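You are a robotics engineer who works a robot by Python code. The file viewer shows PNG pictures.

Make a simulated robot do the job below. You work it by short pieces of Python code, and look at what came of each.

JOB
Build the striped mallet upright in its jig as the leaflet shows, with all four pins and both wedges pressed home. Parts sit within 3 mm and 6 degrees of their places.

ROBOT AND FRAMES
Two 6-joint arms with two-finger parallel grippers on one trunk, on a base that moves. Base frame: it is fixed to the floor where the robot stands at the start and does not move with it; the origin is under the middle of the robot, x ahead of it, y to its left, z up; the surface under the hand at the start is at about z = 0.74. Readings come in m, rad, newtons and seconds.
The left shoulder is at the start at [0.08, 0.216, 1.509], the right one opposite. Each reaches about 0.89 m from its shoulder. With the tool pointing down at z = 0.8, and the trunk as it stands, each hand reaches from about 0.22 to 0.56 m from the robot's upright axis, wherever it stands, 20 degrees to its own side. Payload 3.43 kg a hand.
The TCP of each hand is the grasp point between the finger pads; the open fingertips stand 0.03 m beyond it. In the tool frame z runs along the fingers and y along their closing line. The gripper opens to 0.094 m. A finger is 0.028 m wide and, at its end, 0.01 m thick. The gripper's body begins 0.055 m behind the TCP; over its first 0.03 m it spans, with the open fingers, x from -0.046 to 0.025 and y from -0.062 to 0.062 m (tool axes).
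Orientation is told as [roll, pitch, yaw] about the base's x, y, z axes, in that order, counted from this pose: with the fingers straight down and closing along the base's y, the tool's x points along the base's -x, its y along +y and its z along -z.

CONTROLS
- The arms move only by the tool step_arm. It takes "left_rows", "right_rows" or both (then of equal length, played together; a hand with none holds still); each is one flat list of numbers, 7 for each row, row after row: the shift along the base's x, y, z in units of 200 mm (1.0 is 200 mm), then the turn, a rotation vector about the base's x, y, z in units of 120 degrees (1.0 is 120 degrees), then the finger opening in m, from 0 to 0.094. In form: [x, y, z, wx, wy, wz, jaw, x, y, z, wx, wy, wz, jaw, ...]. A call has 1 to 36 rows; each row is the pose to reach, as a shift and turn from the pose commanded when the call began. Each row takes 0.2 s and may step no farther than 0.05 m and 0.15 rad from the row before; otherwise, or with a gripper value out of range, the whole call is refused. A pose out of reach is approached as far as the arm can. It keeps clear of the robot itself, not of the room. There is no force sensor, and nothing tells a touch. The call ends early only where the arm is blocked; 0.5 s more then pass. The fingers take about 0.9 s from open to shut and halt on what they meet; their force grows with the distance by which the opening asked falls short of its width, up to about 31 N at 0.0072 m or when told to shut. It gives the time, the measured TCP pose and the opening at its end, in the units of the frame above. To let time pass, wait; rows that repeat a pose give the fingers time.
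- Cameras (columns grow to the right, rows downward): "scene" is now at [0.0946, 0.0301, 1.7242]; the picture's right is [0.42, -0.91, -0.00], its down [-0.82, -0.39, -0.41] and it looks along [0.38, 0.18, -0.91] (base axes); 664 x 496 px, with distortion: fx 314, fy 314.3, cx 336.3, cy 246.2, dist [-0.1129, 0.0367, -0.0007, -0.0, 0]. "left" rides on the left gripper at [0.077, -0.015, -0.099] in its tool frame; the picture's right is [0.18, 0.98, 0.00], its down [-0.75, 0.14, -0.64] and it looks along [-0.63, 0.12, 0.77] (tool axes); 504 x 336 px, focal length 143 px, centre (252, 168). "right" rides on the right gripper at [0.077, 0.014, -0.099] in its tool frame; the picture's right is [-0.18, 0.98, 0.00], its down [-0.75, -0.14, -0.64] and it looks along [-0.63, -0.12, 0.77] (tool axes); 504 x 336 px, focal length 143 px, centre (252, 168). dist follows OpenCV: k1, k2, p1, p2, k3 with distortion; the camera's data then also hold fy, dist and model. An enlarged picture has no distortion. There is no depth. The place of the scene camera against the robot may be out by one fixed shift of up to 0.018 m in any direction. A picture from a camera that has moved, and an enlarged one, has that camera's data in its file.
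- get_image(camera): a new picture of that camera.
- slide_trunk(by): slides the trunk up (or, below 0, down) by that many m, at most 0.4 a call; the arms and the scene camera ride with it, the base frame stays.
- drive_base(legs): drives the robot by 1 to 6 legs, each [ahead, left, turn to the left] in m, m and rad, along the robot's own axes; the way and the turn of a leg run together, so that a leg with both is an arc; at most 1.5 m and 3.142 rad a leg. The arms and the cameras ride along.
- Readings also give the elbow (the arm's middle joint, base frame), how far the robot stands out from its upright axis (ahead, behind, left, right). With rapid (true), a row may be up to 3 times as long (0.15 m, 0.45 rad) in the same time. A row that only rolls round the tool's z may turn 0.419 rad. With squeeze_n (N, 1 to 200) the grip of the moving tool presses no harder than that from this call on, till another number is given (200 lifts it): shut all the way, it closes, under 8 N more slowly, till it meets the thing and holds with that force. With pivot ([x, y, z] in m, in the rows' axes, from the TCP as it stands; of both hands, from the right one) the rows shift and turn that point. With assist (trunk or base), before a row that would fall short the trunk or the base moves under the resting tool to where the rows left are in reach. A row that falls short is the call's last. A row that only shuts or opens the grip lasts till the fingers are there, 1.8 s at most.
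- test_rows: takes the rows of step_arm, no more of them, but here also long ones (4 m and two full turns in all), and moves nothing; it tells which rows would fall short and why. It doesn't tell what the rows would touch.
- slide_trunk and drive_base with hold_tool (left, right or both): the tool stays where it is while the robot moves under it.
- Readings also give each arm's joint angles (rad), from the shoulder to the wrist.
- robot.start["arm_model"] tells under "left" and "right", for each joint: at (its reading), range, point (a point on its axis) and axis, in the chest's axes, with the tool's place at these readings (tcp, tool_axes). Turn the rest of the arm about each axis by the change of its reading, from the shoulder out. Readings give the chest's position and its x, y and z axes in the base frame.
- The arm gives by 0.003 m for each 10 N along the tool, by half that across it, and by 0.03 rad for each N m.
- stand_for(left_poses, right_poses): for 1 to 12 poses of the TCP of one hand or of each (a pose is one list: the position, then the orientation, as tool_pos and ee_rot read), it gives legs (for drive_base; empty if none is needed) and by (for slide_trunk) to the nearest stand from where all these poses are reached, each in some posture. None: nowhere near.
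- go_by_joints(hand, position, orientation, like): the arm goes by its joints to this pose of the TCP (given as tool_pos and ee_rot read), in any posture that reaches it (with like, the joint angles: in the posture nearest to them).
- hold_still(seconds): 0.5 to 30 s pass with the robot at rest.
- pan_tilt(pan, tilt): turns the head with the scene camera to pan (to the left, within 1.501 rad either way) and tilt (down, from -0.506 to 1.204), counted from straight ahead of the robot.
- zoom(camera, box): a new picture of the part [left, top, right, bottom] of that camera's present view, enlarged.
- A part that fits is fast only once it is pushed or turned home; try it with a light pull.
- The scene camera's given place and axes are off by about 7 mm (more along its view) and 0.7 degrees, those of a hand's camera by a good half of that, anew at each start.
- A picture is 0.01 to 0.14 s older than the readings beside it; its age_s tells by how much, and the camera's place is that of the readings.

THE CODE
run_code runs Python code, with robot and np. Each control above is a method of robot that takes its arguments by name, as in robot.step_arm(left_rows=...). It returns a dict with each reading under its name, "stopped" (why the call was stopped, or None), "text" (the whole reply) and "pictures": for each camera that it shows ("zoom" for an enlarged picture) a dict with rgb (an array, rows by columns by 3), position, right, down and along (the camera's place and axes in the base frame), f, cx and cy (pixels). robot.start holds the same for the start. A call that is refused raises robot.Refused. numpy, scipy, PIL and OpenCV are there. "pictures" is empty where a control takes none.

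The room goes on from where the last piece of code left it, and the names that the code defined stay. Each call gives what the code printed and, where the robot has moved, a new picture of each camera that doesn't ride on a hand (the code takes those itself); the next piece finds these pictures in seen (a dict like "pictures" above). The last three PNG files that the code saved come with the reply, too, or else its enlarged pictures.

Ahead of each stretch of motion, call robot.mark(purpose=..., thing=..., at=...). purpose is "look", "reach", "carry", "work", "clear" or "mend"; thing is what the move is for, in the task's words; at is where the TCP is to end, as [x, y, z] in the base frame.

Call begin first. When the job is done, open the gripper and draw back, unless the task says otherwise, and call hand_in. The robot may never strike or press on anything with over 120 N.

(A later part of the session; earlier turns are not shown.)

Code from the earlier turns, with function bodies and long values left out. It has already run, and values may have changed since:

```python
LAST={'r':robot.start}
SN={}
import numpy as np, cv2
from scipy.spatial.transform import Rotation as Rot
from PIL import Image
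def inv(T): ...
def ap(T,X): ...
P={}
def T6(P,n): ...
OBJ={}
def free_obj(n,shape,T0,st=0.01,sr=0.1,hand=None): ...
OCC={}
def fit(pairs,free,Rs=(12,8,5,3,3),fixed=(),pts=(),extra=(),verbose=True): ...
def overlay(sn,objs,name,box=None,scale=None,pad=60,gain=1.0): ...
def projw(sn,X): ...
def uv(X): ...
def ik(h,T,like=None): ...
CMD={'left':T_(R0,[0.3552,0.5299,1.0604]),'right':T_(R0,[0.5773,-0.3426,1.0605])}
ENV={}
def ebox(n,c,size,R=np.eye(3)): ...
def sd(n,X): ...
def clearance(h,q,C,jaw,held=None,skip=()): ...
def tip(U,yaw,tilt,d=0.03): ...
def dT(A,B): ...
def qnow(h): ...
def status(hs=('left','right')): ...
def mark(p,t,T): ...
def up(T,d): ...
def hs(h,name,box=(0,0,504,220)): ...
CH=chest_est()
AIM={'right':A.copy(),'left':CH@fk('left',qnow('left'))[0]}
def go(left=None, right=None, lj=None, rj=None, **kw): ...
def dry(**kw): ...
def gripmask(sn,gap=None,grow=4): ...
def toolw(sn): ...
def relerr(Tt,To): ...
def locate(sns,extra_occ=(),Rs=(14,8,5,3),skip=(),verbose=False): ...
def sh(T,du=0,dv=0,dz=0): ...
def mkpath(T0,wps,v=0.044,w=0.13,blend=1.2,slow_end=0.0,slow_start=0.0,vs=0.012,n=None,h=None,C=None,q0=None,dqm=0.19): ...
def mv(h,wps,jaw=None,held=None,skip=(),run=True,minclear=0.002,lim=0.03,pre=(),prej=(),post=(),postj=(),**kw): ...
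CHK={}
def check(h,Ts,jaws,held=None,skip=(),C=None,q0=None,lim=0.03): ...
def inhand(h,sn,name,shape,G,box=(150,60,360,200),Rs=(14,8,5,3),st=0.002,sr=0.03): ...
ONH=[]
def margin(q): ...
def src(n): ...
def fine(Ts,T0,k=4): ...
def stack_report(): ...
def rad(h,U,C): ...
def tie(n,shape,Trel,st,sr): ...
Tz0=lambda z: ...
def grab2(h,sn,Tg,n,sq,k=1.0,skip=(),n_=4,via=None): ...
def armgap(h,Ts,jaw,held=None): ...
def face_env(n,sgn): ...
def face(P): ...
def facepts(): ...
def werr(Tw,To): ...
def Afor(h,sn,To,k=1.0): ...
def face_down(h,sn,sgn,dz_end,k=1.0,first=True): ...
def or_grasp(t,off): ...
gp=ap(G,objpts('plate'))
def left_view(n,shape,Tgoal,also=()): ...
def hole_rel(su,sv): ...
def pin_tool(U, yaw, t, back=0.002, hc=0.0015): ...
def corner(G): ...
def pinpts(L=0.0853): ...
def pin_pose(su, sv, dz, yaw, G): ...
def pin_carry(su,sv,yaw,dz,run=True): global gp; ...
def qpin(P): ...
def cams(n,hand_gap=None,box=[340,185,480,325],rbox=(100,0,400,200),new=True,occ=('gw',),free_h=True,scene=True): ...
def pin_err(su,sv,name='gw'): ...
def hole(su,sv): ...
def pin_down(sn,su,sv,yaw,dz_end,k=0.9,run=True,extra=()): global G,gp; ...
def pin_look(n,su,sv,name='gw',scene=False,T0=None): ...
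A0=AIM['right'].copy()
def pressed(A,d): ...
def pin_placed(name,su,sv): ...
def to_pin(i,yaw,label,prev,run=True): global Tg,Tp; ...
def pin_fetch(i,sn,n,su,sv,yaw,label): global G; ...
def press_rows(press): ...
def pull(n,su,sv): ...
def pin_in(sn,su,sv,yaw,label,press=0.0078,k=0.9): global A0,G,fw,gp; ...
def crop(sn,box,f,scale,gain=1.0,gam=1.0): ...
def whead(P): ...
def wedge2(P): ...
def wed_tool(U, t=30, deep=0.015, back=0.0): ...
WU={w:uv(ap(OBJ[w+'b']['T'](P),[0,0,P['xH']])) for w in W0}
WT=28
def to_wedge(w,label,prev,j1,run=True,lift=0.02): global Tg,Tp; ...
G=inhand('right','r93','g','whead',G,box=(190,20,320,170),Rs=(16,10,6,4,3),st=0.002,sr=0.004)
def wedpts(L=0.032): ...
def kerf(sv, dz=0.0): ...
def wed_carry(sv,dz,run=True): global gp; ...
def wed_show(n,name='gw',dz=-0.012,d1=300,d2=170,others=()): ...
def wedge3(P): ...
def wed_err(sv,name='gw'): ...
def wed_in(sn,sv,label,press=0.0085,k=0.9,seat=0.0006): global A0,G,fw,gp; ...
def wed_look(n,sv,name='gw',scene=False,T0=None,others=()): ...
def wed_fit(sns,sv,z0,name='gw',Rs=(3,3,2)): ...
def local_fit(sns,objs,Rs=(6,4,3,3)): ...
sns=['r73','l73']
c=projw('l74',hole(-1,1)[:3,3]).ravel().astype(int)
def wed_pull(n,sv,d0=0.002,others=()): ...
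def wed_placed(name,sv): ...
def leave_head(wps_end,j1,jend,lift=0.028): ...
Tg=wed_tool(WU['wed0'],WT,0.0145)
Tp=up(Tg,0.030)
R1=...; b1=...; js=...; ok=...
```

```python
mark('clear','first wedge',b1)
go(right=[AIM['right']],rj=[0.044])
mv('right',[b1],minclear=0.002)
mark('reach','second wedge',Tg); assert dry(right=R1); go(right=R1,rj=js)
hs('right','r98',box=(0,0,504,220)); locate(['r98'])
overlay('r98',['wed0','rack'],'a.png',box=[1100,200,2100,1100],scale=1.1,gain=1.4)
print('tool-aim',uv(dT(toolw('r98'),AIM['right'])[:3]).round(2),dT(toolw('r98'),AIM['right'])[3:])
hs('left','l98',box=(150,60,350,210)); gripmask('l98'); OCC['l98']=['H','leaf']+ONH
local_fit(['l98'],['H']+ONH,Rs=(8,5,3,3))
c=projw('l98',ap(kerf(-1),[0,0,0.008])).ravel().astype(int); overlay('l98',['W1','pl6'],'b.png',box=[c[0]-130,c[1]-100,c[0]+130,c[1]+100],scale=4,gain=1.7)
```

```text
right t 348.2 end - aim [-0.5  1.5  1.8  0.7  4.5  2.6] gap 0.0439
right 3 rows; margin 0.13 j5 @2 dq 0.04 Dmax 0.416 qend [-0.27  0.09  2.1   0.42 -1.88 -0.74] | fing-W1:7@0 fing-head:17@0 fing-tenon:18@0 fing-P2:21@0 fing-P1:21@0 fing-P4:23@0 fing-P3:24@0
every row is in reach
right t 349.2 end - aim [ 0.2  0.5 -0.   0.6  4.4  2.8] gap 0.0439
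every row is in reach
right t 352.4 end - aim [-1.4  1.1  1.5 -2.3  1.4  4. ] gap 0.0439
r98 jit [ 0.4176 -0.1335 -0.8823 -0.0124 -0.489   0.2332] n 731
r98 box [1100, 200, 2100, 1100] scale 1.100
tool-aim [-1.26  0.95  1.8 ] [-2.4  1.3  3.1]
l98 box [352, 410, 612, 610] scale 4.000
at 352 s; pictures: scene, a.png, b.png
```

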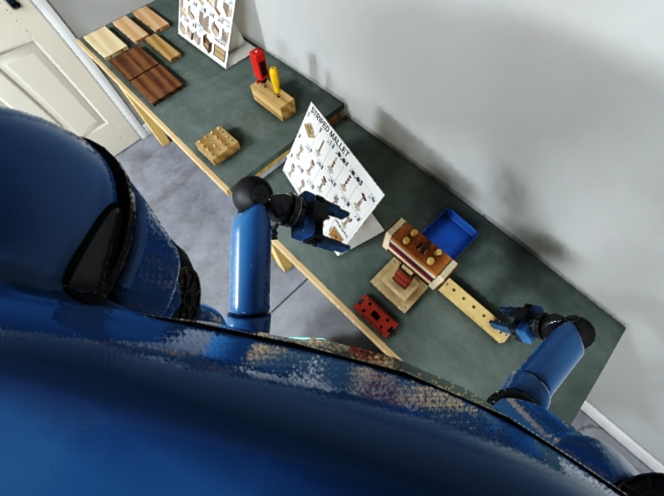

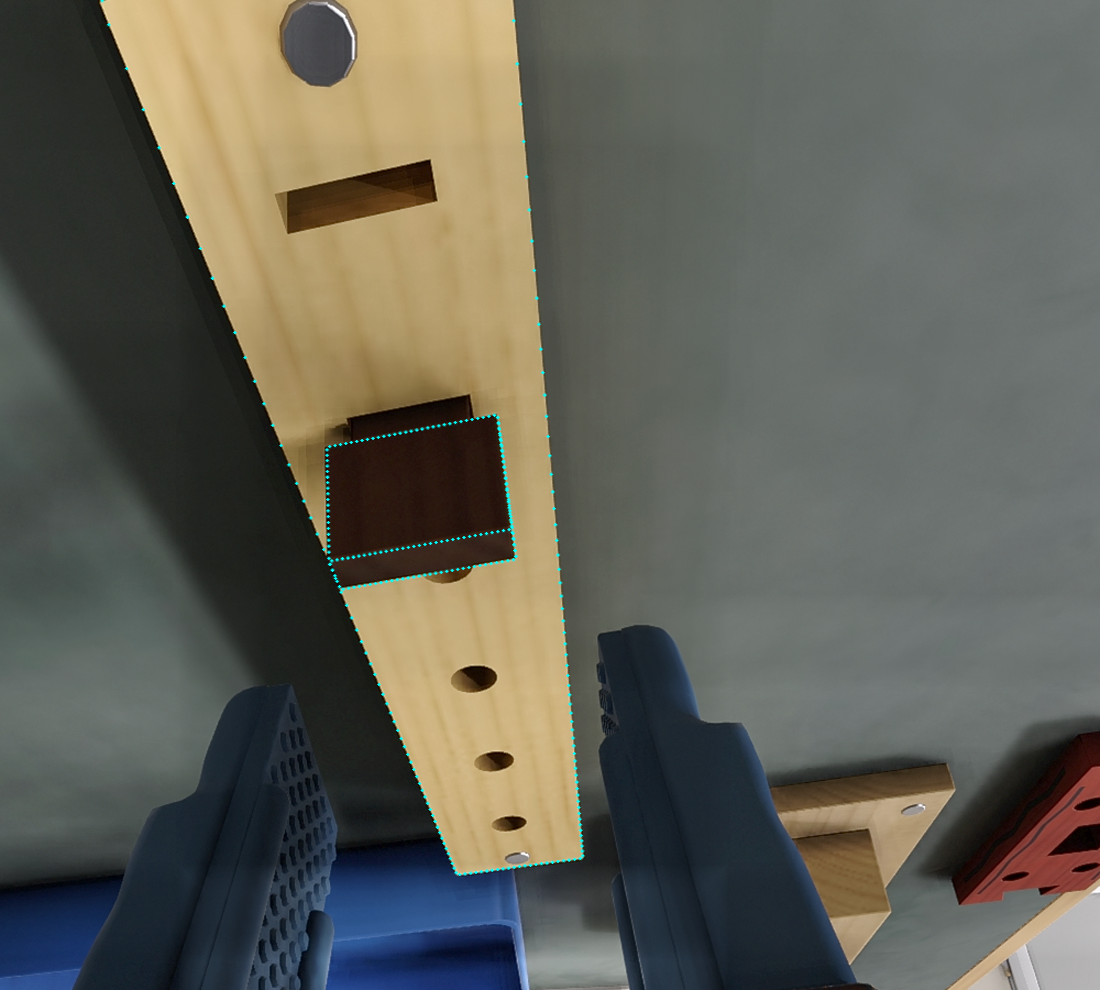

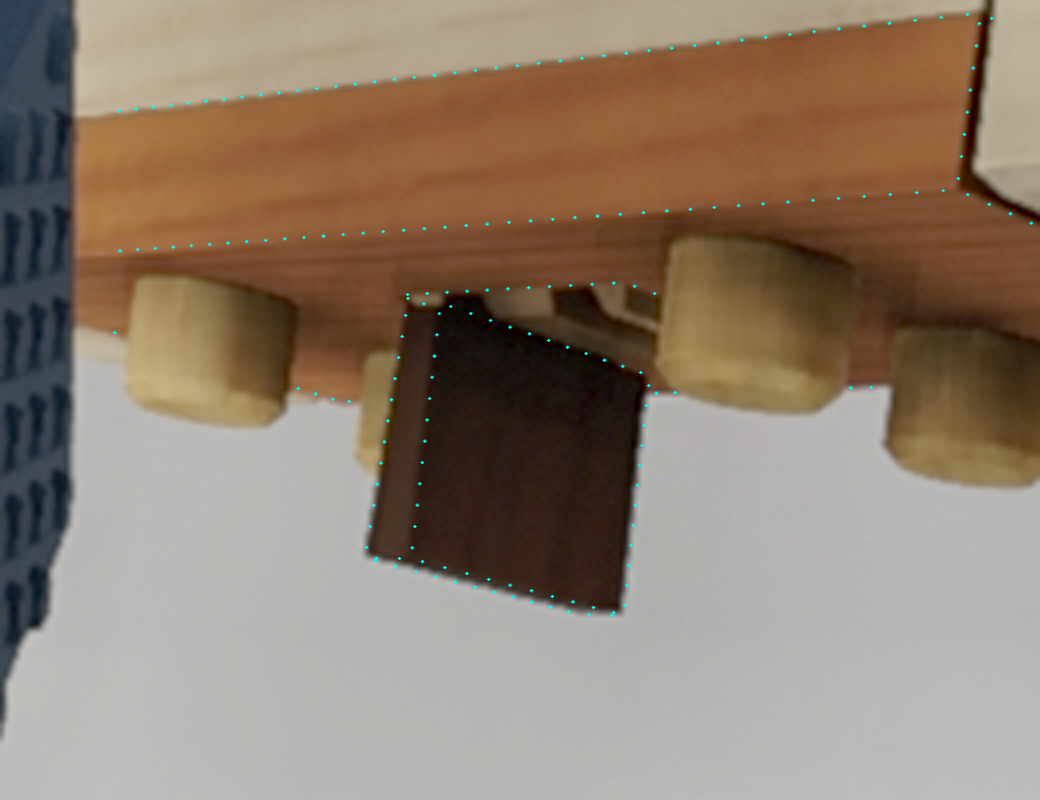

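```python
G=grab2('right','r98',Tg,'wed0',31,k=0.9)
print(LAST['r']['right_finger_gap'])
G=inhand('right','r99','g','whead',G,box=(190,20,320,170),Rs=(16,10,6,4,3),st=0.002,sr=0.004); corner(G)
overlay('r99',['g'],'a.png',box=[100,300,700,900],scale=1.5,gain=1.6)
def wed_carry(sv,dz,run=True):
    global gp
    gp=ap(G,wedpts()); A=AIM['right']; Ta=kerf(sv,dz)@inv(G); a=uv(A[:3,3]+A[:3,2]*0.03); b=uv(Ta[:3,3]+Ta[:3,2]*0.03)
    pre=[sh(A,0,0,0.006),sh(A,0,0,0.018),sh(A,0,0,0.036)]
    wps=[sh(A,0.0,0.004,0.10),tip([0.535,0.0,b[2]-0.015],90,WT+6),sh(Ta,0.06,0.012,0.02),Ta]
    Ts=mkpath(sh(A,0,0,0.03),wps,h='right',slow_end=0.016); Ts=pre+[T for T in Ts if T[2,3]>pre[-1][2,3]+0.016]
    ok=check('right',fine(Ts,A),[0.027]*200,gp,[('held','rack'),('held','table')],lim=0.04) and dry(right=Ts); m=CHK['min']; g_=armgap('right',Ts,0.027,gp)
    print([round(float(min(sd(n,ap(T,gp)).min() for n in ENV if n not in('rack','table'))*1000)) for T in Ts],g_)
    print([(uv(ap(T@G,[0,0,-0.031]))*1000).round().astype(int).tolist() for T in Ts])
    if run: assert ok and m>0.003 and g_>0.03; go(right=Ts)
wed_carry(1,0.041,run=False)
```

```text
right 3 rows; margin 0.41 j2 @0 dq 0.08 Dmax 0.638 qend [ 0.58  0.2   0.95  0.5  -1.31 -1.96] | fing-rack:13@2
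every row is in reach
right t 354.7 end - aim [-2.1  1.7  1.5  0.1  2.2  1. ] gap 0.0267
0.0267
r99/g:88,0.26
in hand (array([ 0.11, -0.68, -0.93]), array([ 0.13, -0.07,  0.05]))
low corner: ahead 0.7 side 0.1 up 10.5
r99 box [100, 300, 700, 900] scale 1.500
right 68 rows; margin 0.10 j5 @58 dq 0.04 Dmax 0.637 qend [-0.31  0.12  2.11  0.4  -1.89 -0.71] | held-tenon:7@67 held-head:9@67 held-W1:10@67 fing-rack:15@0 held-P2:16@59 held-P1:19@65 fing-W1:28@67
every row is in reach
gap to the other arm 0.135
[220, 220, 221, 220, 205, 173, 142, 114, 89, 69, 58, 55, 44, 30, 15, 10, 7] 0.1354722173690211
[[534, -231, 749], [534, -231, 761], [534, -231, 779], [534, -228, 811], [534, -213, 849], [534, -186, 881], [534, -154, 910], [534, -123, 939], [535, -92, 968], [535, -60, 997], [534, -28, 1025], [527, 5, 1048], [514, 39, 1063], [493, 70, 1073], [458, 79, 1070], [443, 76, 1064], [433, 74, 1061]]
at 355 s; pictures: scene, a.png
```

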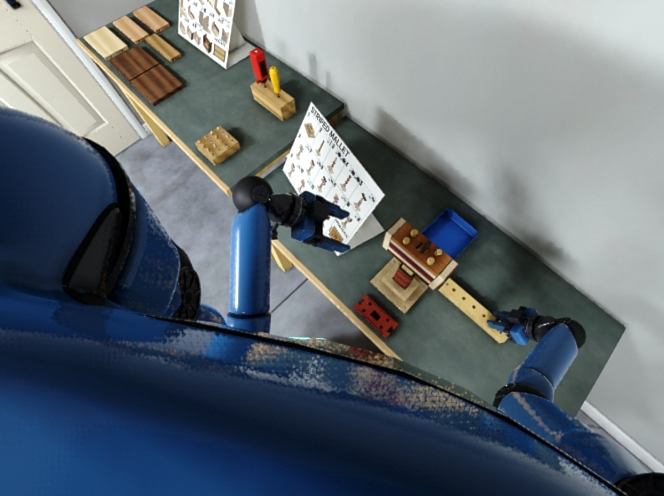

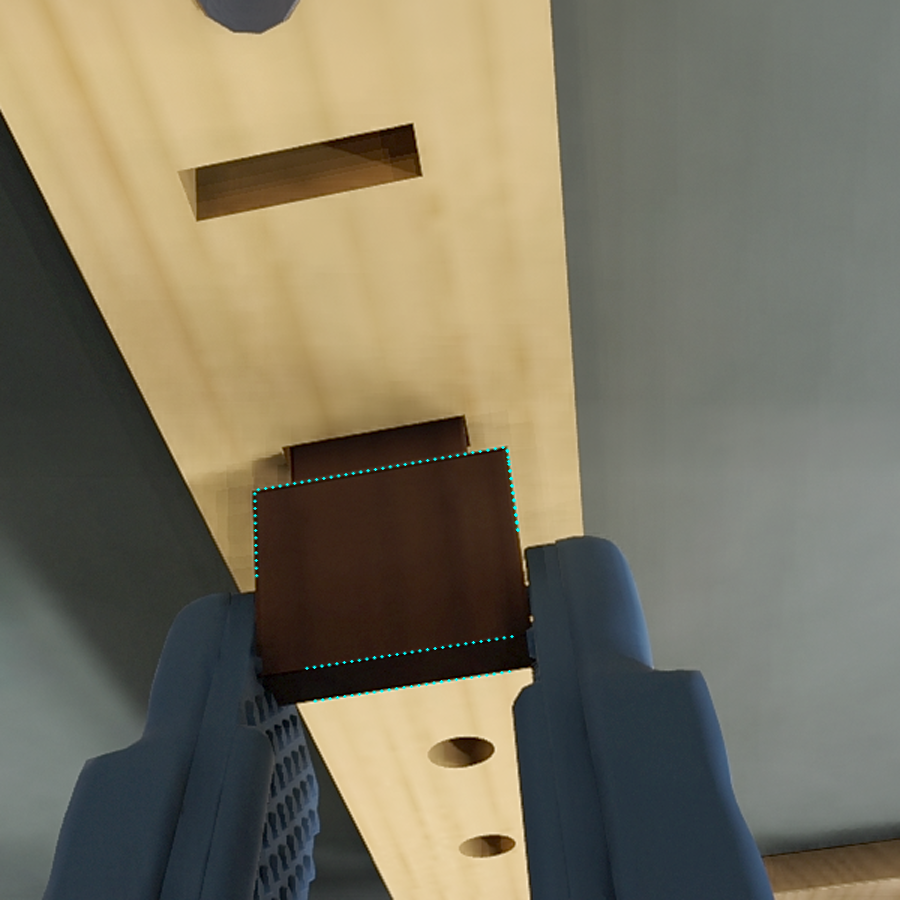

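```python
mark('carry','second wedge',kerf(1)@inv(G))
wed_carry(1,0.041)
free_obj('gw','wedge3',CMD['right']@G,0.003,0.03); sns=cams(100)
free_obj('gw','wedge3',toolw('r100')@G,0.002,0.03)
fit([(sn,'gw') for sn in('r100','l100')],lambda k:k.startswith('gw.'),Rs=(12,8,5,4,3,3))
wed_err(1); G2=inv(toolw('r100'))@OBJ['gw']['T'](P); print('slip',relerr(G,G2)); corner(G2); print('tool-aim',uv(dT(toolw('r100'),AIM['right'])[:3]).round(2))
wed_show(100,others=['W1'])
```

```text
right 68 rows; margin 0.10 j5 @58 dq 0.04 Dmax 0.637 qend [-0.31  0.12  2.11  0.4  -1.89 -0.71] | held-tenon:7@67 held-head:9@67 held-W1:10@67 fing-rack:15@0 held-P2:16@59 held-P1:19@65 fing-W1:28@67
every row is in reach
gap to the other arm 0.135
[220, 220, 221, 220, 205, 173, 142, 114, 89, 69, 58, 55, 44, 30, 15, 10, 7] 0.1354722173690211
[[534, -231, 749], [534, -231, 761], [534, -231, 779], [534, -228, 811], [534, -213, 849], [534, -186, 881], [534, -154, 910], [534, -123, 939], [535, -92, 968], [535, -60, 997], [534, -28, 1025], [527, 5, 1048], [514, 39, 1063], [493, 70, 1073], [458, 79, 1070], [443, 76, 1064], [433, 74, 1061]]
right t 358.6 end - aim [-1.4  1.6  1.1 -1.7 -3.6 -2.2] gap 0.0267
rms r100 0.95 l100 0.82 s100 0.89 top [ 432.8   65.6 1053. ]
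r100/gw:134,0.33 l100/gw:57,0.26
in kerf frame: tip [ 0.34  1.38 11.3 ] underside [ 0.16  1.63 42.4 ] rot deg [-0.46 -0.33 -0.52]
slip (array([ 0.06, -0.57,  0.33]), array([-0.19, -0.26, -0.34]))
low corner: ahead 1.2 side 0.1 up 10.2
tool-aim [-0.69  1.71  0.9 ]
r100 box [589, 383, 1189, 983] scale 1.667
l100 box [334, 399, 674, 739] scale 2.941
at 359 s; pictures: scene, a.png, b.png
```

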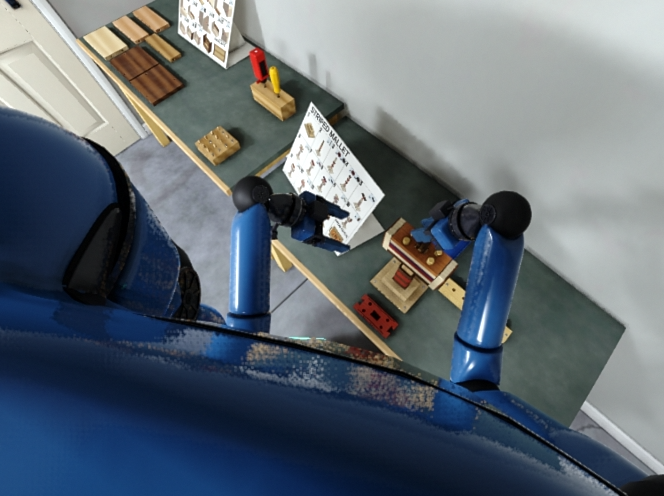

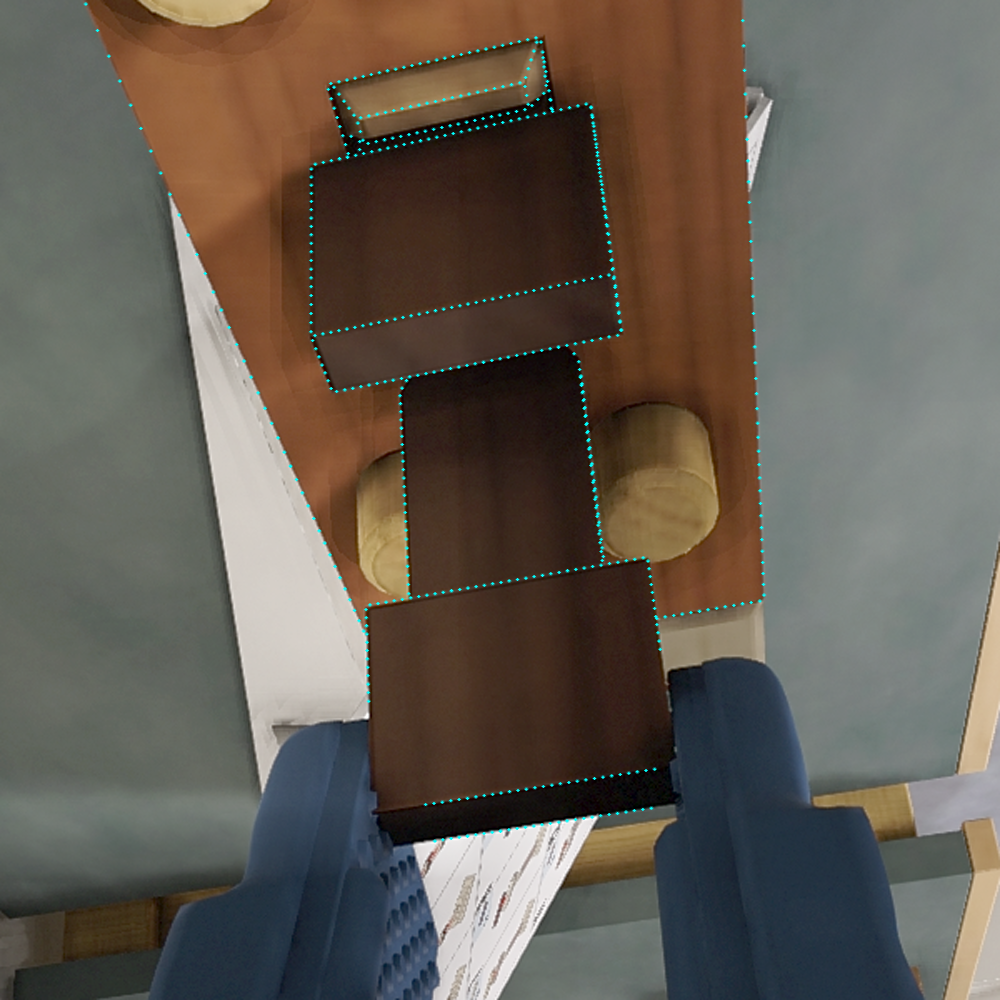

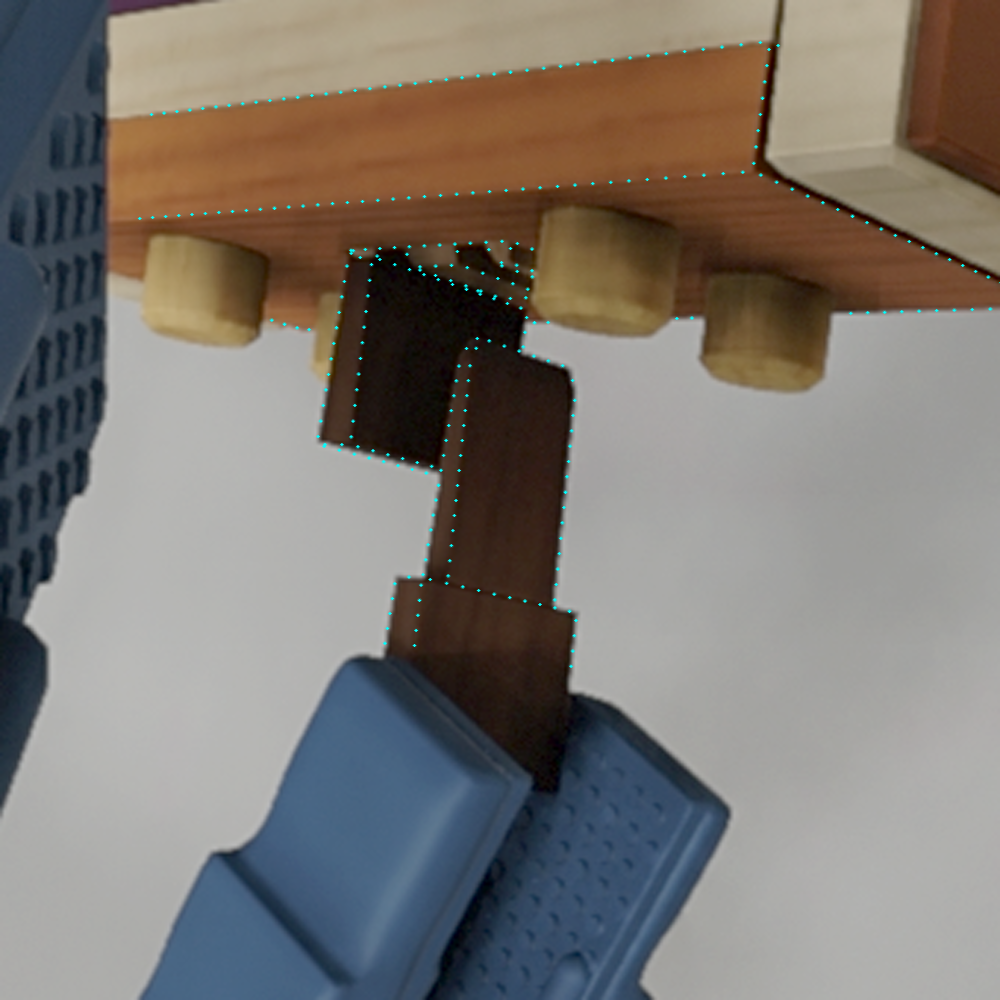

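```python
wed_in('r100',1,'second wedge',press=0.0108,seat=0.0019)
free_obj('gw','whead',kerf(1,0.0019),0.001,0.01); cams(101,scene=False)
for z0 in(0.001,0.003,0.005,0.002): wed_fit(['r101','l101'],1,z0)
T=inv(kerf(1))@toolw('r101')@G; print('by the tool',T[:3,3]*1000,'tool-aim',uv(dT(toolw('r101'),AIM['right'])[:3]).round(2))
wed_show(101,'gw',0.006,220,100,['W1'])
```

```text
right 11 rows; margin 0.12 j5 @0 dq 0.02 Dmax 0.423 qend [-0.3   0.07  2.03  0.4  -1.77 -0.77] | fing-W1:3@10 held-W1:7@10 fing-tenon:10@10 fing-P1:10@10 fing-P2:10@10 fing-head:11@10 held-P1:21@10
every row is in reach
right t 360.8 end - aim [-1.8  0.7  0.3 -4.7 -3.2 -1.5] gap 0.0267
right t 362.4 end - aim [-1.2 -1.3 10.9  6.3 -7.2 -1.3] gap 0.0267
rms r101 0.77 l101 0.84 top [ 432.1   65.8 1052.9]
r101/gw:12,0.17 l101/gw:10,0.53
in kerf frame: tip [ -0.21  -0.16 -30.45] underside [-0.16 -0.2   0.64] rot deg [0.07 0.09 0.12]
r101/gw:16,0.18 l101/gw:7,0.45
in kerf frame: tip [ -0.24  -0.17 -27.95] underside [-0.17 -0.2   3.14] rot deg [0.06 0.14 0.06]
r101/gw:18,0.78 l101/gw:7,0.24
in kerf frame: tip [ -0.16  -0.13 -26.05] underside [-0.16 -0.13  5.04] rot deg [ 0.01 -0.01  0.18]
r101/gw:36,0.05 l101/gw:11,0.30
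in kerf frame: tip [ -0.14  -0.15 -29.17] underside [-0.16 -0.19  1.93] rot deg [ 0.07 -0.04  0.18]
by the tool [-0.0314 -0.1617  1.9698] tool-aim [-1.68 -0.91 11.5 ]
r101 box [677, 550, 1117, 990] scale 2.273
l101 box [414, 408, 614, 608] scale 5.000
at 362 s; pictures: scene, a.png, b.png
```

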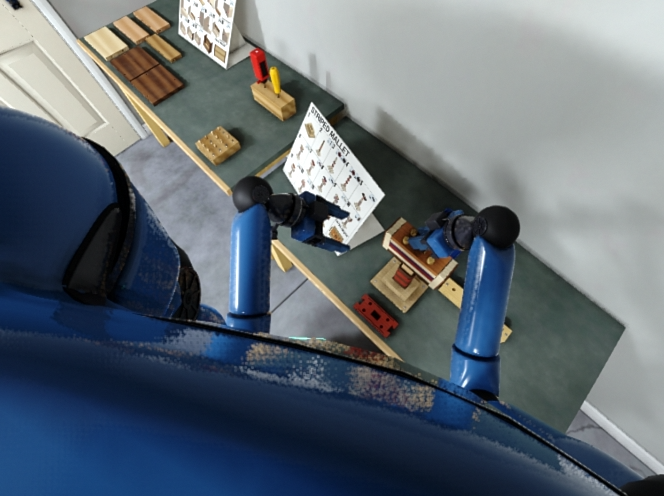

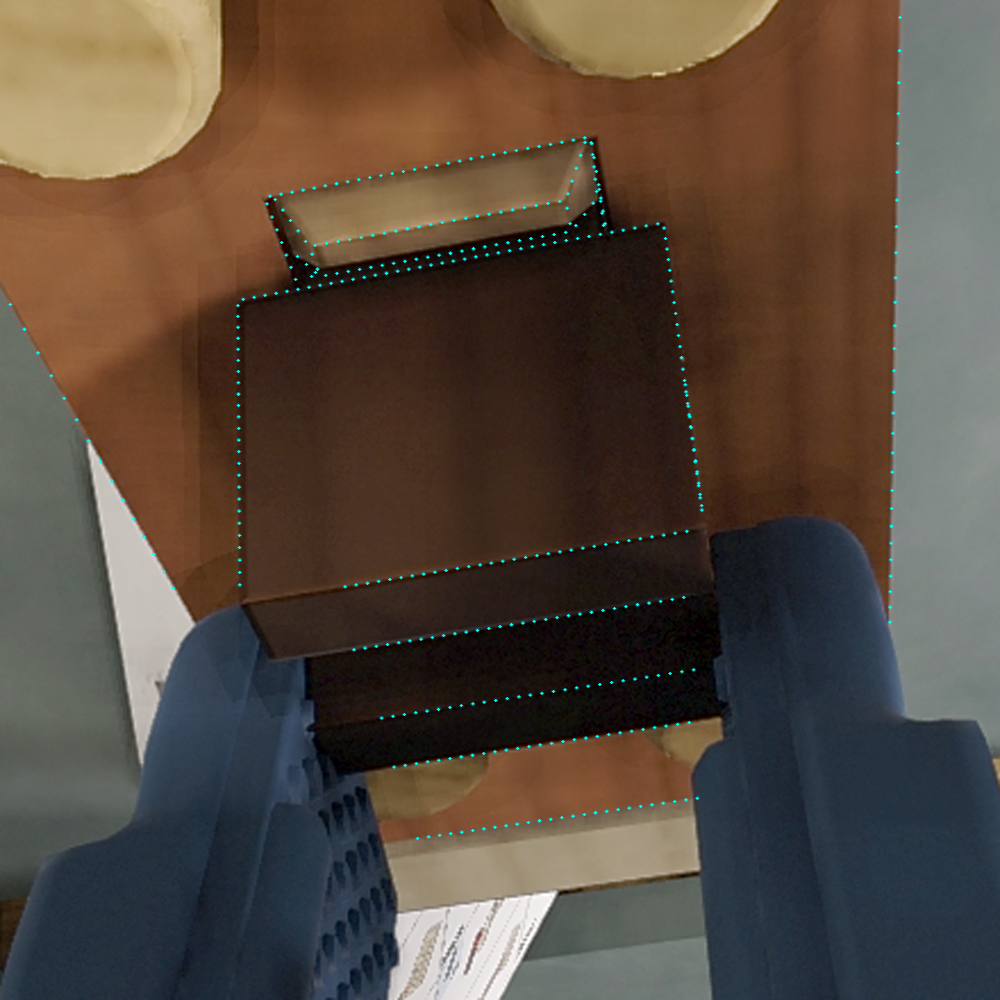

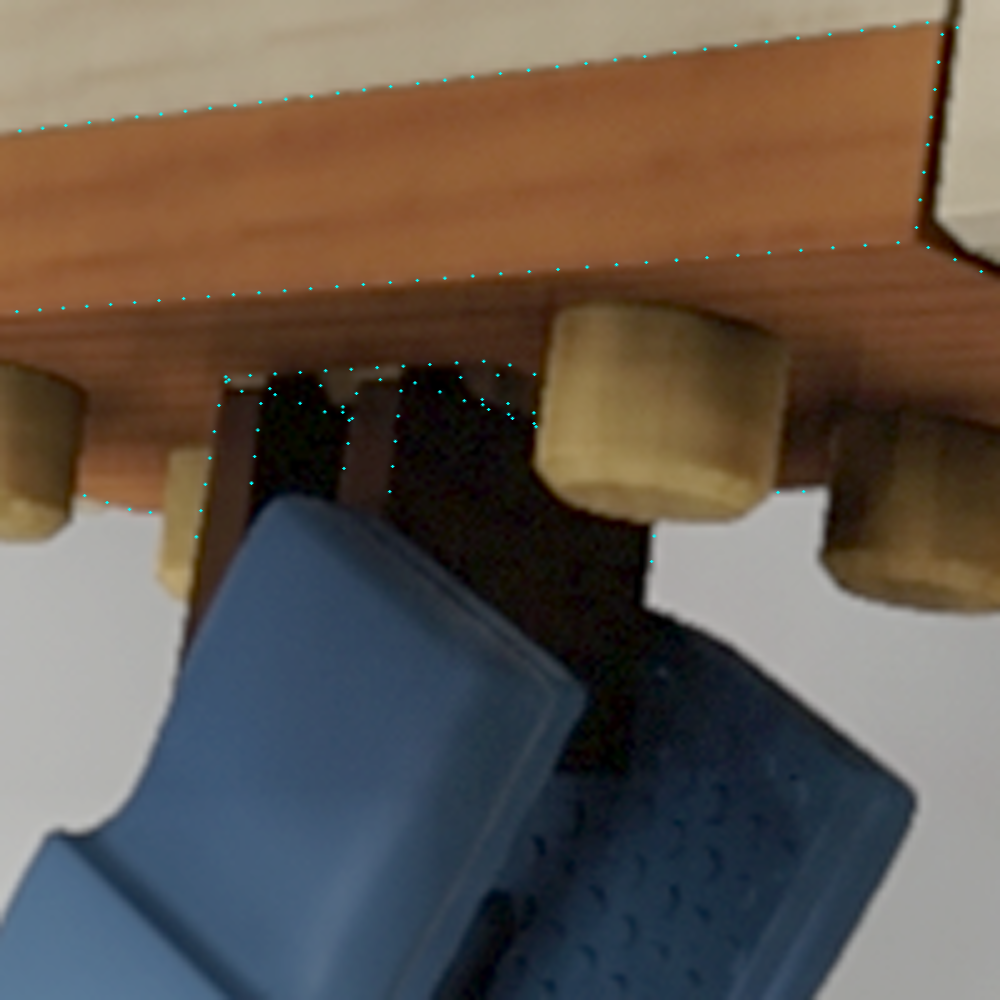

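```python
wed_pull(102,1,d0=0.001,others=['W1'])
```

```text
right t 363.0 end - aim [-0.4  0.9  1.6  3.1 -3.2 -1.8] gap 0.0267
right t 364.2 end - aim [-1.4  0.6  0.4 -6.3 -0.3 -2.1] gap 0.0281
rms r102 0.79 l102 0.80 top [ 432.5   65.5 1053.1]
r102/gw:25,0.68 l102/gw:16,0.17
in kerf frame: tip [ -0.53  -0.02 -29.22] underside [-0.32 -0.18  1.88] rot deg [ 0.28  0.39 -0.01]
r102/gw:21,0.54 l102/gw:17,0.16
in kerf frame: tip [ -0.38  -0.09 -28.34] underside [-0.36 -0.1   2.76] rot deg [0.02 0.03 0.16]
r102/gw:36,0.07 l102/gw:18,0.23
in kerf frame: tip [ -0.27  -0.16 -29.13] underside [-0.23 -0.19  1.97] rot deg [0.05 0.06 0.18]
by the tool [-0.1631 -0.2444  8.3382] tool-aim [-0.88  1.14  0.7 ]
r102 box [704, 549, 1084, 929] scale 2.632
l102 box [409, 409, 609, 609] scale 5.000
at 364 s; pictures: scene, a.png, b.png
```

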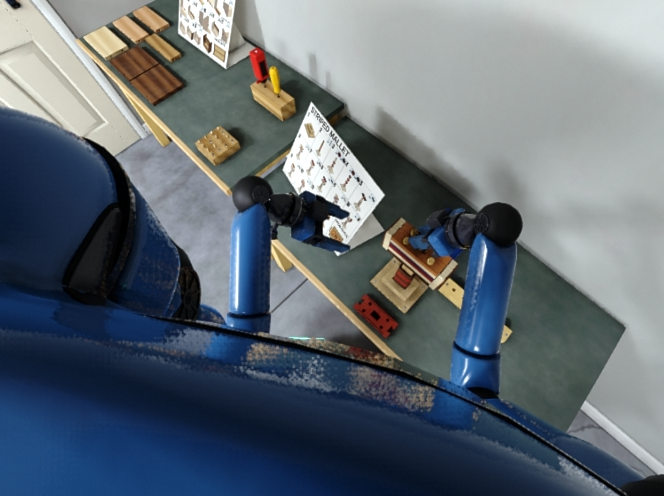

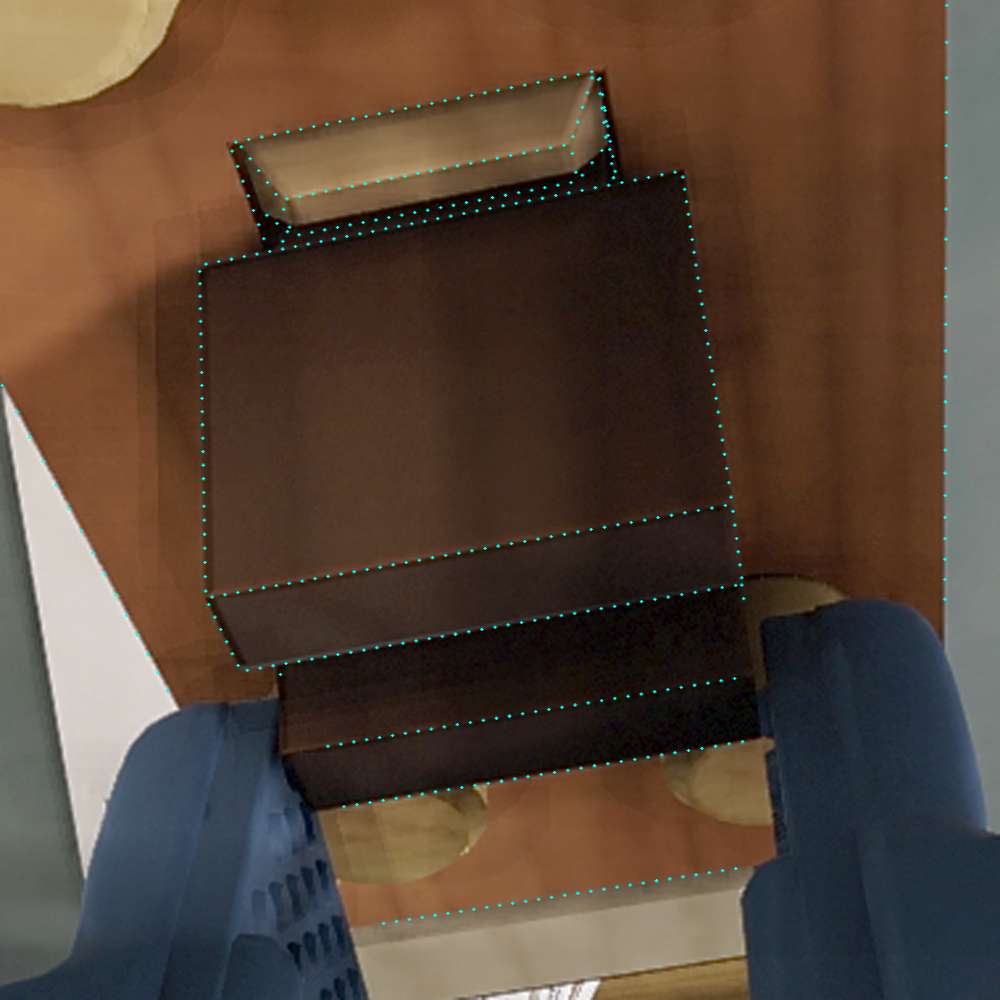

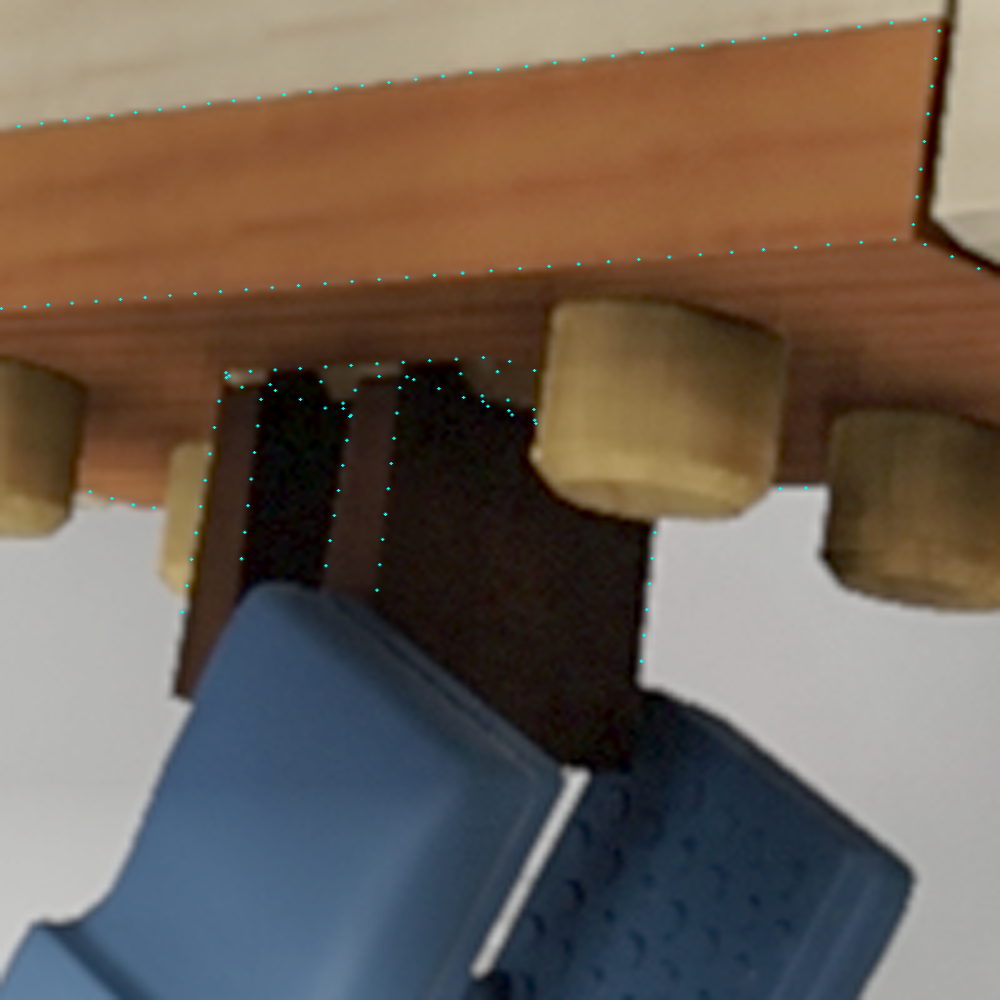

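```python
wed_placed('W2',1)
b1,R1,js,ok=leave_head([tip([0.425,0.02,1.115],80,38),tip([0.36,-0.16,1.12],55,48)],0.05,0.08,lift=0.022); print(ok)
Ts,j_=mv('right',[b1],pre=[AIM['right']],prej=[0.05],run=False)
Lb=tip([0.285,0.265,1.12],-45,50)
L1=mkpath(AIM['left'],[Lb],h='left',n=len(R1)); print(check('left',fine(L1,AIM['left'],2),[0.074]*99,lim=0.2)); print(dry(left=L1,right=R1))
print(uv(AIM['left'][:3,3]+AIM['left'][:3,2]*0.03))
check('right',[R1[-1]],[0.08],q0=ik('right',inv(CH)@R1[-1],qnow('right'))[0],lim=0.25)
```

```text
right 30 rows; margin -0.45 j2 @29 dq 0.07 Dmax 0.404 qend [ 0.88 -0.65  2.59  0.85 -1.76 -1.24] | fing-W1:29@2 fing-W2:30@0 fing-P4:37@5 fing-P1:42@0 fing-P2:42@0 fing-head:42@0 fing-P3:42@4
10 [[432, 75, 1100], [429, 54, 1106], [422, 18, 1113], [410, -20, 1116], [396, -59, 1117], [384, -93, 1118], [375, -119, 1119], [367, -140, 1119], [362, -153, 1120], [360, -160, 1120]]
False
right 3 rows; margin 0.15 j5 @2 dq 0.03 Dmax 0.420 qend [-0.3   0.1   2.09  0.41 -1.86 -0.73] | fing-W2:10@0 fing-W1:13@0 fing-P1:16@0 fing-P2:16@0 fing-head:18@0 fing-tenon:21@0
every row is in reach
left 20 rows; margin -0.04 j5 @19 dq 0.02 Dmax 0.367 qend [ 0.63 -0.15  2.24  1.   -2.05 -1.26] | fing-fL:105@0 fing-head:120@0 fing-P1:135@0 fing-P2:155@0 fing-W2:158@0 fing-tenon:164@0 fing-W1:169@0
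False
left hand would fall short: row 9, 10 (row 9: joint 5 at its end (1 is at the shoulder); short by 0.007 m and 0.0 rad; no clear posture reaches the last pose from here; it does with the base 0.0 m ahead and 0.1 to the left; it does with the tool turned by [0.192, 0.122, 0.14] rad about the base axes; with assist the robot looks for a place from which the rows are in reach)
right hand would fall short: row 6, 7, 8, 9, 10 (row 6: the arm would meet the robot's body; short by 0.003 m and 0.0 rad; the last pose is in reach with the trunk moved by -0.5 m; with assist the robot looks for a place from which the rows are in reach)
False
[0.3204 0.2106 1.0885]
right 1 rows; margin -0.45 j2 @0 dq 0.00 Dmax 0.259 qend [ 0.88 -0.65  2.59  0.85 -1.76 -1.24] | fing-fR:150@0 fing-head:164@0 fing-P3:182@0 fing-P4:199@0 fing-W1:210@0 fing-tenon:214@0 fing-W2:222@0
at 364 s; pictures: scene
```

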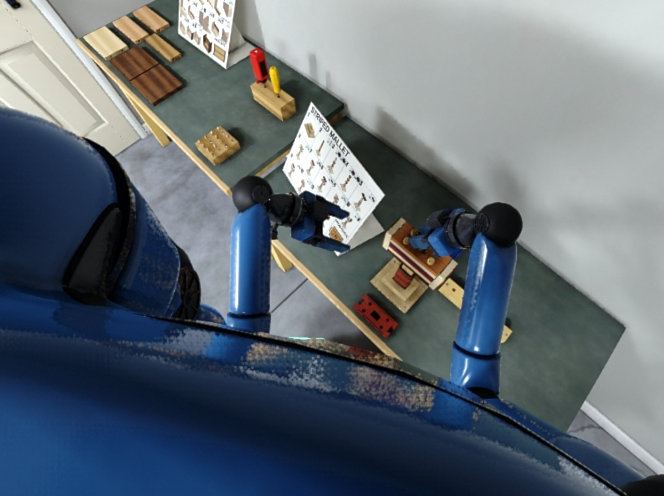

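```python
import itertools
MAL=['head','fR','fL','P1','P2','P3','P4','W1','W2','rings','shaft']
def cand(h,U,yaw,t):
    T=tip(U,yaw,t); s=ik(h,inv(CH)@T,qnow(h))
    if not s: return None
    cl=clearance(h,s[0],CH,0.08,None,()); return margin(s[0]).min(),min(v for k,v in cl.items() if k[1] in MAL),min(v for k,v in cl.items() if k[1] not in MAL),np.abs(s[0]-qnow(h)).max()
for h,Us,ys,ts in(('right',[(0.44,-0.2,1.0),(0.47,-0.2,1.05),(0.5,-0.2,1.08),(0.45,-0.18,1.08)],(60,75,90),(40,55)),('left',[(0.30,0.28,1.09),(0.28,0.28,1.06),(0.31,0.30,1.10),(0.29,0.26,1.07)],(-45,-30),(48,60))):
    for U,y,t in itertools.product(Us,ys,ts):
        c=cand(h,U,y,t)
        if c and c[0]>0.08: print(h,U,y,t,np.round(c,3))
```

```text
right (0.47, -0.2, 1.05) 75 40 [0.081 0.153 0.227 1.027]
right (0.5, -0.2, 1.08) 60 40 [0.086 0.147 0.22  0.985]
right (0.5, -0.2, 1.08) 75 55 [0.091 0.161 0.233 1.121]
at 364 s; pictures: none, as the robot has not moved
```

```python
for h,Us,ys,ts in(('right',[(0.48,-0.2,1.0),(0.52,-0.2,1.03),(0.52,-0.18,1.06),(0.46,-0.22,0.98)],(70,80,90),(35,45)),('left',[(0.30,0.28,1.09),(0.28,0.28,1.06),(0.31,0.30,1.10),(0.33,0.29,1.11),(0.30,0.30,1.05)],(-45,-30),(48,60))):
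    for U,y,t in itertools.product(Us,ys,ts):
        c=cand(h,U,y,t)
        if c and c[0]>(0.15 if h=='right' else -0.1): print(h,U,y,t,np.round(c,3))
print(cand('left',(0.3204,0.2106,1.0885),-45,48), margin(qnow('left')).round(2))
```

```text
right (0.52, -0.2, 1.03) 70 35 [0.189 0.149 0.225 0.926]
right (0.52, -0.2, 1.03) 70 45 [0.156 0.15  0.226 1.022]
right (0.52, -0.18, 1.06) 70 45 [0.165 0.132 0.207 0.963]
left (0.3, 0.28, 1.09) -45 48 [0.021 0.163 0.198 0.221]
left (0.3, 0.28, 1.09) -45 60 [0.055 0.166 0.199 0.315]
left (0.3, 0.28, 1.09) -30 48 [-0.006  0.152  0.207  0.228]
left (0.3, 0.28, 1.09) -30 60 [-0.054  0.155  0.21   0.343]
left (0.28, 0.28, 1.06) -45 48 [0.04  0.173 0.2   0.278]
left (0.28, 0.28, 1.06) -45 60 [0.047 0.175 0.2   0.374]
left (0.28, 0.28, 1.06) -30 48 [-0.071  0.162  0.209  0.297]
left (0.31, 0.3, 1.1) -45 48 [-0.006  0.171  0.199  0.231]
left (0.31, 0.3, 1.1) -45 60 [0.038 0.174 0.2   0.319]
left (0.31, 0.3, 1.1) -30 48 [0.067 0.16  0.208 0.24 ]
left (0.31, 0.3, 1.1) -30 60 [0.016 0.162 0.211 0.346]
left (0.33, 0.29, 1.11) -45 48 [0.024 0.156 0.186 0.205]
left (0.33, 0.29, 1.11) -45 60 [0.082 0.158 0.186 0.254]
left (0.33, 0.29, 1.11) -30 48 [0.108 0.144 0.195 0.16 ]
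left (0.33, 0.29, 1.11) -30 60 [0.039 0.147 0.197 0.264]
left (0.3, 0.3, 1.05) -45 48 [0.073 0.168 0.182 0.257]
left (0.3, 0.3, 1.05) -45 60 [0.085 0.171 0.183 0.376]
left (0.3, 0.3, 1.05) -30 48 [0.006 0.156 0.192 0.271]
left (0.3, 0.3, 1.05) -30 60 [-0.022  0.159  0.194  0.379]
(np.float64(0.17815694053927203), np.float64(0.10401968761623873), np.float64(0.16324546536264123), np.float64(0.00449452777997239)) [1.35 0.92 0.17 0.33 1.99 0.19 1.79]
at 364 s; pictures: none, as the robot has not moved
```

```python
b1,R1,js,ok=leave_head([tip([0.475,0.03,1.108],87,36),tip([0.52,-0.2,1.04],72,38)],0.05,0.08,lift=0.022); print(ok)
Lb=tip([0.305,0.295,1.055],-45,54)
L1=mkpath(AIM['left'],[Lb],h='left',n=len(R1)); okl=check('left',fine(L1,AIM['left'],2),[0.074]*99,lim=0.2) and CHK['min']>0.05
okd=dry(left=L1,right=R1); print(ok,okl,okd)
if ok and okl and okd:
    mark('clear','second wedge',R1[-1])
    mv('right',[b1],pre=[AIM['right']],prej=[0.05])
    assert dry(left=L1,right=R1); go(left=L1,right=R1,rj=js,squeeze_n=200)
    status()
```

```text
right 30 rows; margin 0.15 j5 @0 dq 0.04 Dmax 0.436 qend [ 0.65 -0.04  1.98  0.69 -1.85 -1.32] | fing-W1:20@4 fing-W2:25@3 fing-P3:31@7 fing-fR:33@12 fing-P4:34@8 fing-head:38@10 fing-P1:40@0
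10 [[440, 75, 1099], [456, 54, 1103], [474, 20, 1102], [485, -19, 1094], [492, -57, 1082], [500, -96, 1071], [507, -135, 1059], [514, -171, 1049], [518, -191, 1043], [520, -200, 1040]]
True
left 20 rows; margin 0.08 j2 @10 dq 0.02 Dmax 0.445 qend [ 0.66 -0.1   1.95  0.99 -1.92 -1.48] | fing-fL:105@0 fing-head:119@0 fing-P1:135@0 fing-P2:155@0 fing-W2:158@0 fing-tenon:164@0 fing-W1:169@0
every row is in reach
True True True
right 3 rows; margin 0.15 j5 @2 dq 0.03 Dmax 0.420 qend [-0.3   0.1   2.09  0.41 -1.86 -0.73] | fing-W2:10@0 fing-W1:13@0 fing-P1:16@0 fing-P2:16@0 fing-head:18@0 fing-tenon:21@0
every row is in reach
right t 365.7 end - aim [-1.4  0.2  0.9 -6.8  1.1 -2.5] gap 0.0501
every row is in reach
left t 368.1 end - aim [-0.5  0.3  0.3 -2.7  0.1 -1.1] gap 0.0736
right t 368.1 end - aim [-0.1 -0.9  0.5  2.3 -3.1  3.6] gap 0.0798
t 368.1 base uv [ 0.0078 -0.0695] hd 20.28 chest [0.0278, -0.0635, 1.5075]
left uvz [0.2874 0.3126 1.073 ] gap 0.0736 q [ 0.665 -0.105  1.948  0.993 -1.92  -1.478] read-fk [ 0.6  2.3 -0.1  0.9  0.9 -1.7]
right uvz [ 0.5139 -0.2184  1.0641] gap 0.0798 q [ 0.648 -0.04   1.983  0.696 -1.847 -1.321] read-fk [ 1.7 -0.   0.6  1.3 -1.6  1.2]
at 368 s; pictures: scene
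```

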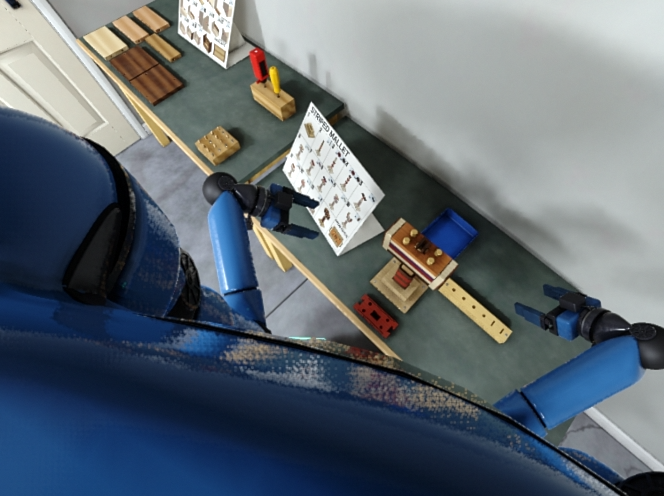

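```python
sns=cams(103,rbox=(130,20,400,240),occ=())
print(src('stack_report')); 
try: stack_report()
except Exception as e: print(e)
H=OBJ['H']['T'](P); print('handle tilt deg',np.degrees(np.arccos(H[2,2])).round(2),'base',uv(H[:3,3]).round(4))
for o in ONH:
    d=T6(P,o); print(o,(d[:3,3]*1000).round(2),np.degrees(Rot.from_matrix(d[:3,:3]).as_rotvec()).round(2))
for sn,f in(('r103','a.png'),('l103','b.png')):
    im=SN[sn]['rgb'][::-1,::-1].astype(float)*1.4; Image.fromarray(np.clip(im,0,255).astype(np.uint8)).save(f)
Image.fromarray(SN['s103']['rgb']).save('c.png')
```

```text
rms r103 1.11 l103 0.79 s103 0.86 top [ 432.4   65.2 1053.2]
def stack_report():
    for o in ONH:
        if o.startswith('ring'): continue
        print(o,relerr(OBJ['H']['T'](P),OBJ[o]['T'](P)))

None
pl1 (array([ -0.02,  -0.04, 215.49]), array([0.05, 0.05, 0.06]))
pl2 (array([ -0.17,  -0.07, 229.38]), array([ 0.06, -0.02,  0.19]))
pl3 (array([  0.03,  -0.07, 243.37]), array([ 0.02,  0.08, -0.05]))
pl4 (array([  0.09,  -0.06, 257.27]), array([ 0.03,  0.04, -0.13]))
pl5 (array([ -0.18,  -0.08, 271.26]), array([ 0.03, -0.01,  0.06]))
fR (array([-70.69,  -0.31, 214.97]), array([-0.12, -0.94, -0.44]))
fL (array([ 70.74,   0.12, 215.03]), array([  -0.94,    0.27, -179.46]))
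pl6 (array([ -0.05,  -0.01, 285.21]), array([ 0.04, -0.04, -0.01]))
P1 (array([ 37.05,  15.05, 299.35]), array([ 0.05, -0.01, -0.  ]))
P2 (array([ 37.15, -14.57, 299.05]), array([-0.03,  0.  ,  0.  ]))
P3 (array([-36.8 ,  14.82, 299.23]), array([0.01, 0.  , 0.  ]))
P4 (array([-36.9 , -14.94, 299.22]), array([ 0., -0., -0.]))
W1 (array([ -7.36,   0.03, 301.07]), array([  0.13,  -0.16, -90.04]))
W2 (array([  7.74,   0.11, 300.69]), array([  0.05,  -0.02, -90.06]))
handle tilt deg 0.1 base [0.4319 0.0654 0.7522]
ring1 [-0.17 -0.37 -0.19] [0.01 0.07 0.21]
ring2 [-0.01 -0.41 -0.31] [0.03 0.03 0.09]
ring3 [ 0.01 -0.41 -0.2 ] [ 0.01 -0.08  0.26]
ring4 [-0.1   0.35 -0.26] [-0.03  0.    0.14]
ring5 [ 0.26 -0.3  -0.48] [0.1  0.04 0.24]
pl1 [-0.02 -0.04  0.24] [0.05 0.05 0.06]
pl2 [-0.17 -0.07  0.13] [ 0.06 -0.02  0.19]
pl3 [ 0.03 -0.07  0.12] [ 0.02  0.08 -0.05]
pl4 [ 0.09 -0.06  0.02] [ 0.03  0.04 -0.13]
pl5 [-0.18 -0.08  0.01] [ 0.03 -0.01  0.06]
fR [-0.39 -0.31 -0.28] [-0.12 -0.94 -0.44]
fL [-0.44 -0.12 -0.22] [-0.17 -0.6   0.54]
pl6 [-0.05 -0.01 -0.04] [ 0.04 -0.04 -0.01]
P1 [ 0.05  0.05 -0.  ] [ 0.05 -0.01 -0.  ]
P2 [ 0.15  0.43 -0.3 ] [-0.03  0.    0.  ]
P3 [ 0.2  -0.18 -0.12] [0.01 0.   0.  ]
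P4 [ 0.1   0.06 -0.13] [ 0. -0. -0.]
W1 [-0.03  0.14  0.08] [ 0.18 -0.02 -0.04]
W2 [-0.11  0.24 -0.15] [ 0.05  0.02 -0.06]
at 368 s; pictures: a.png, b.png, c.png
```

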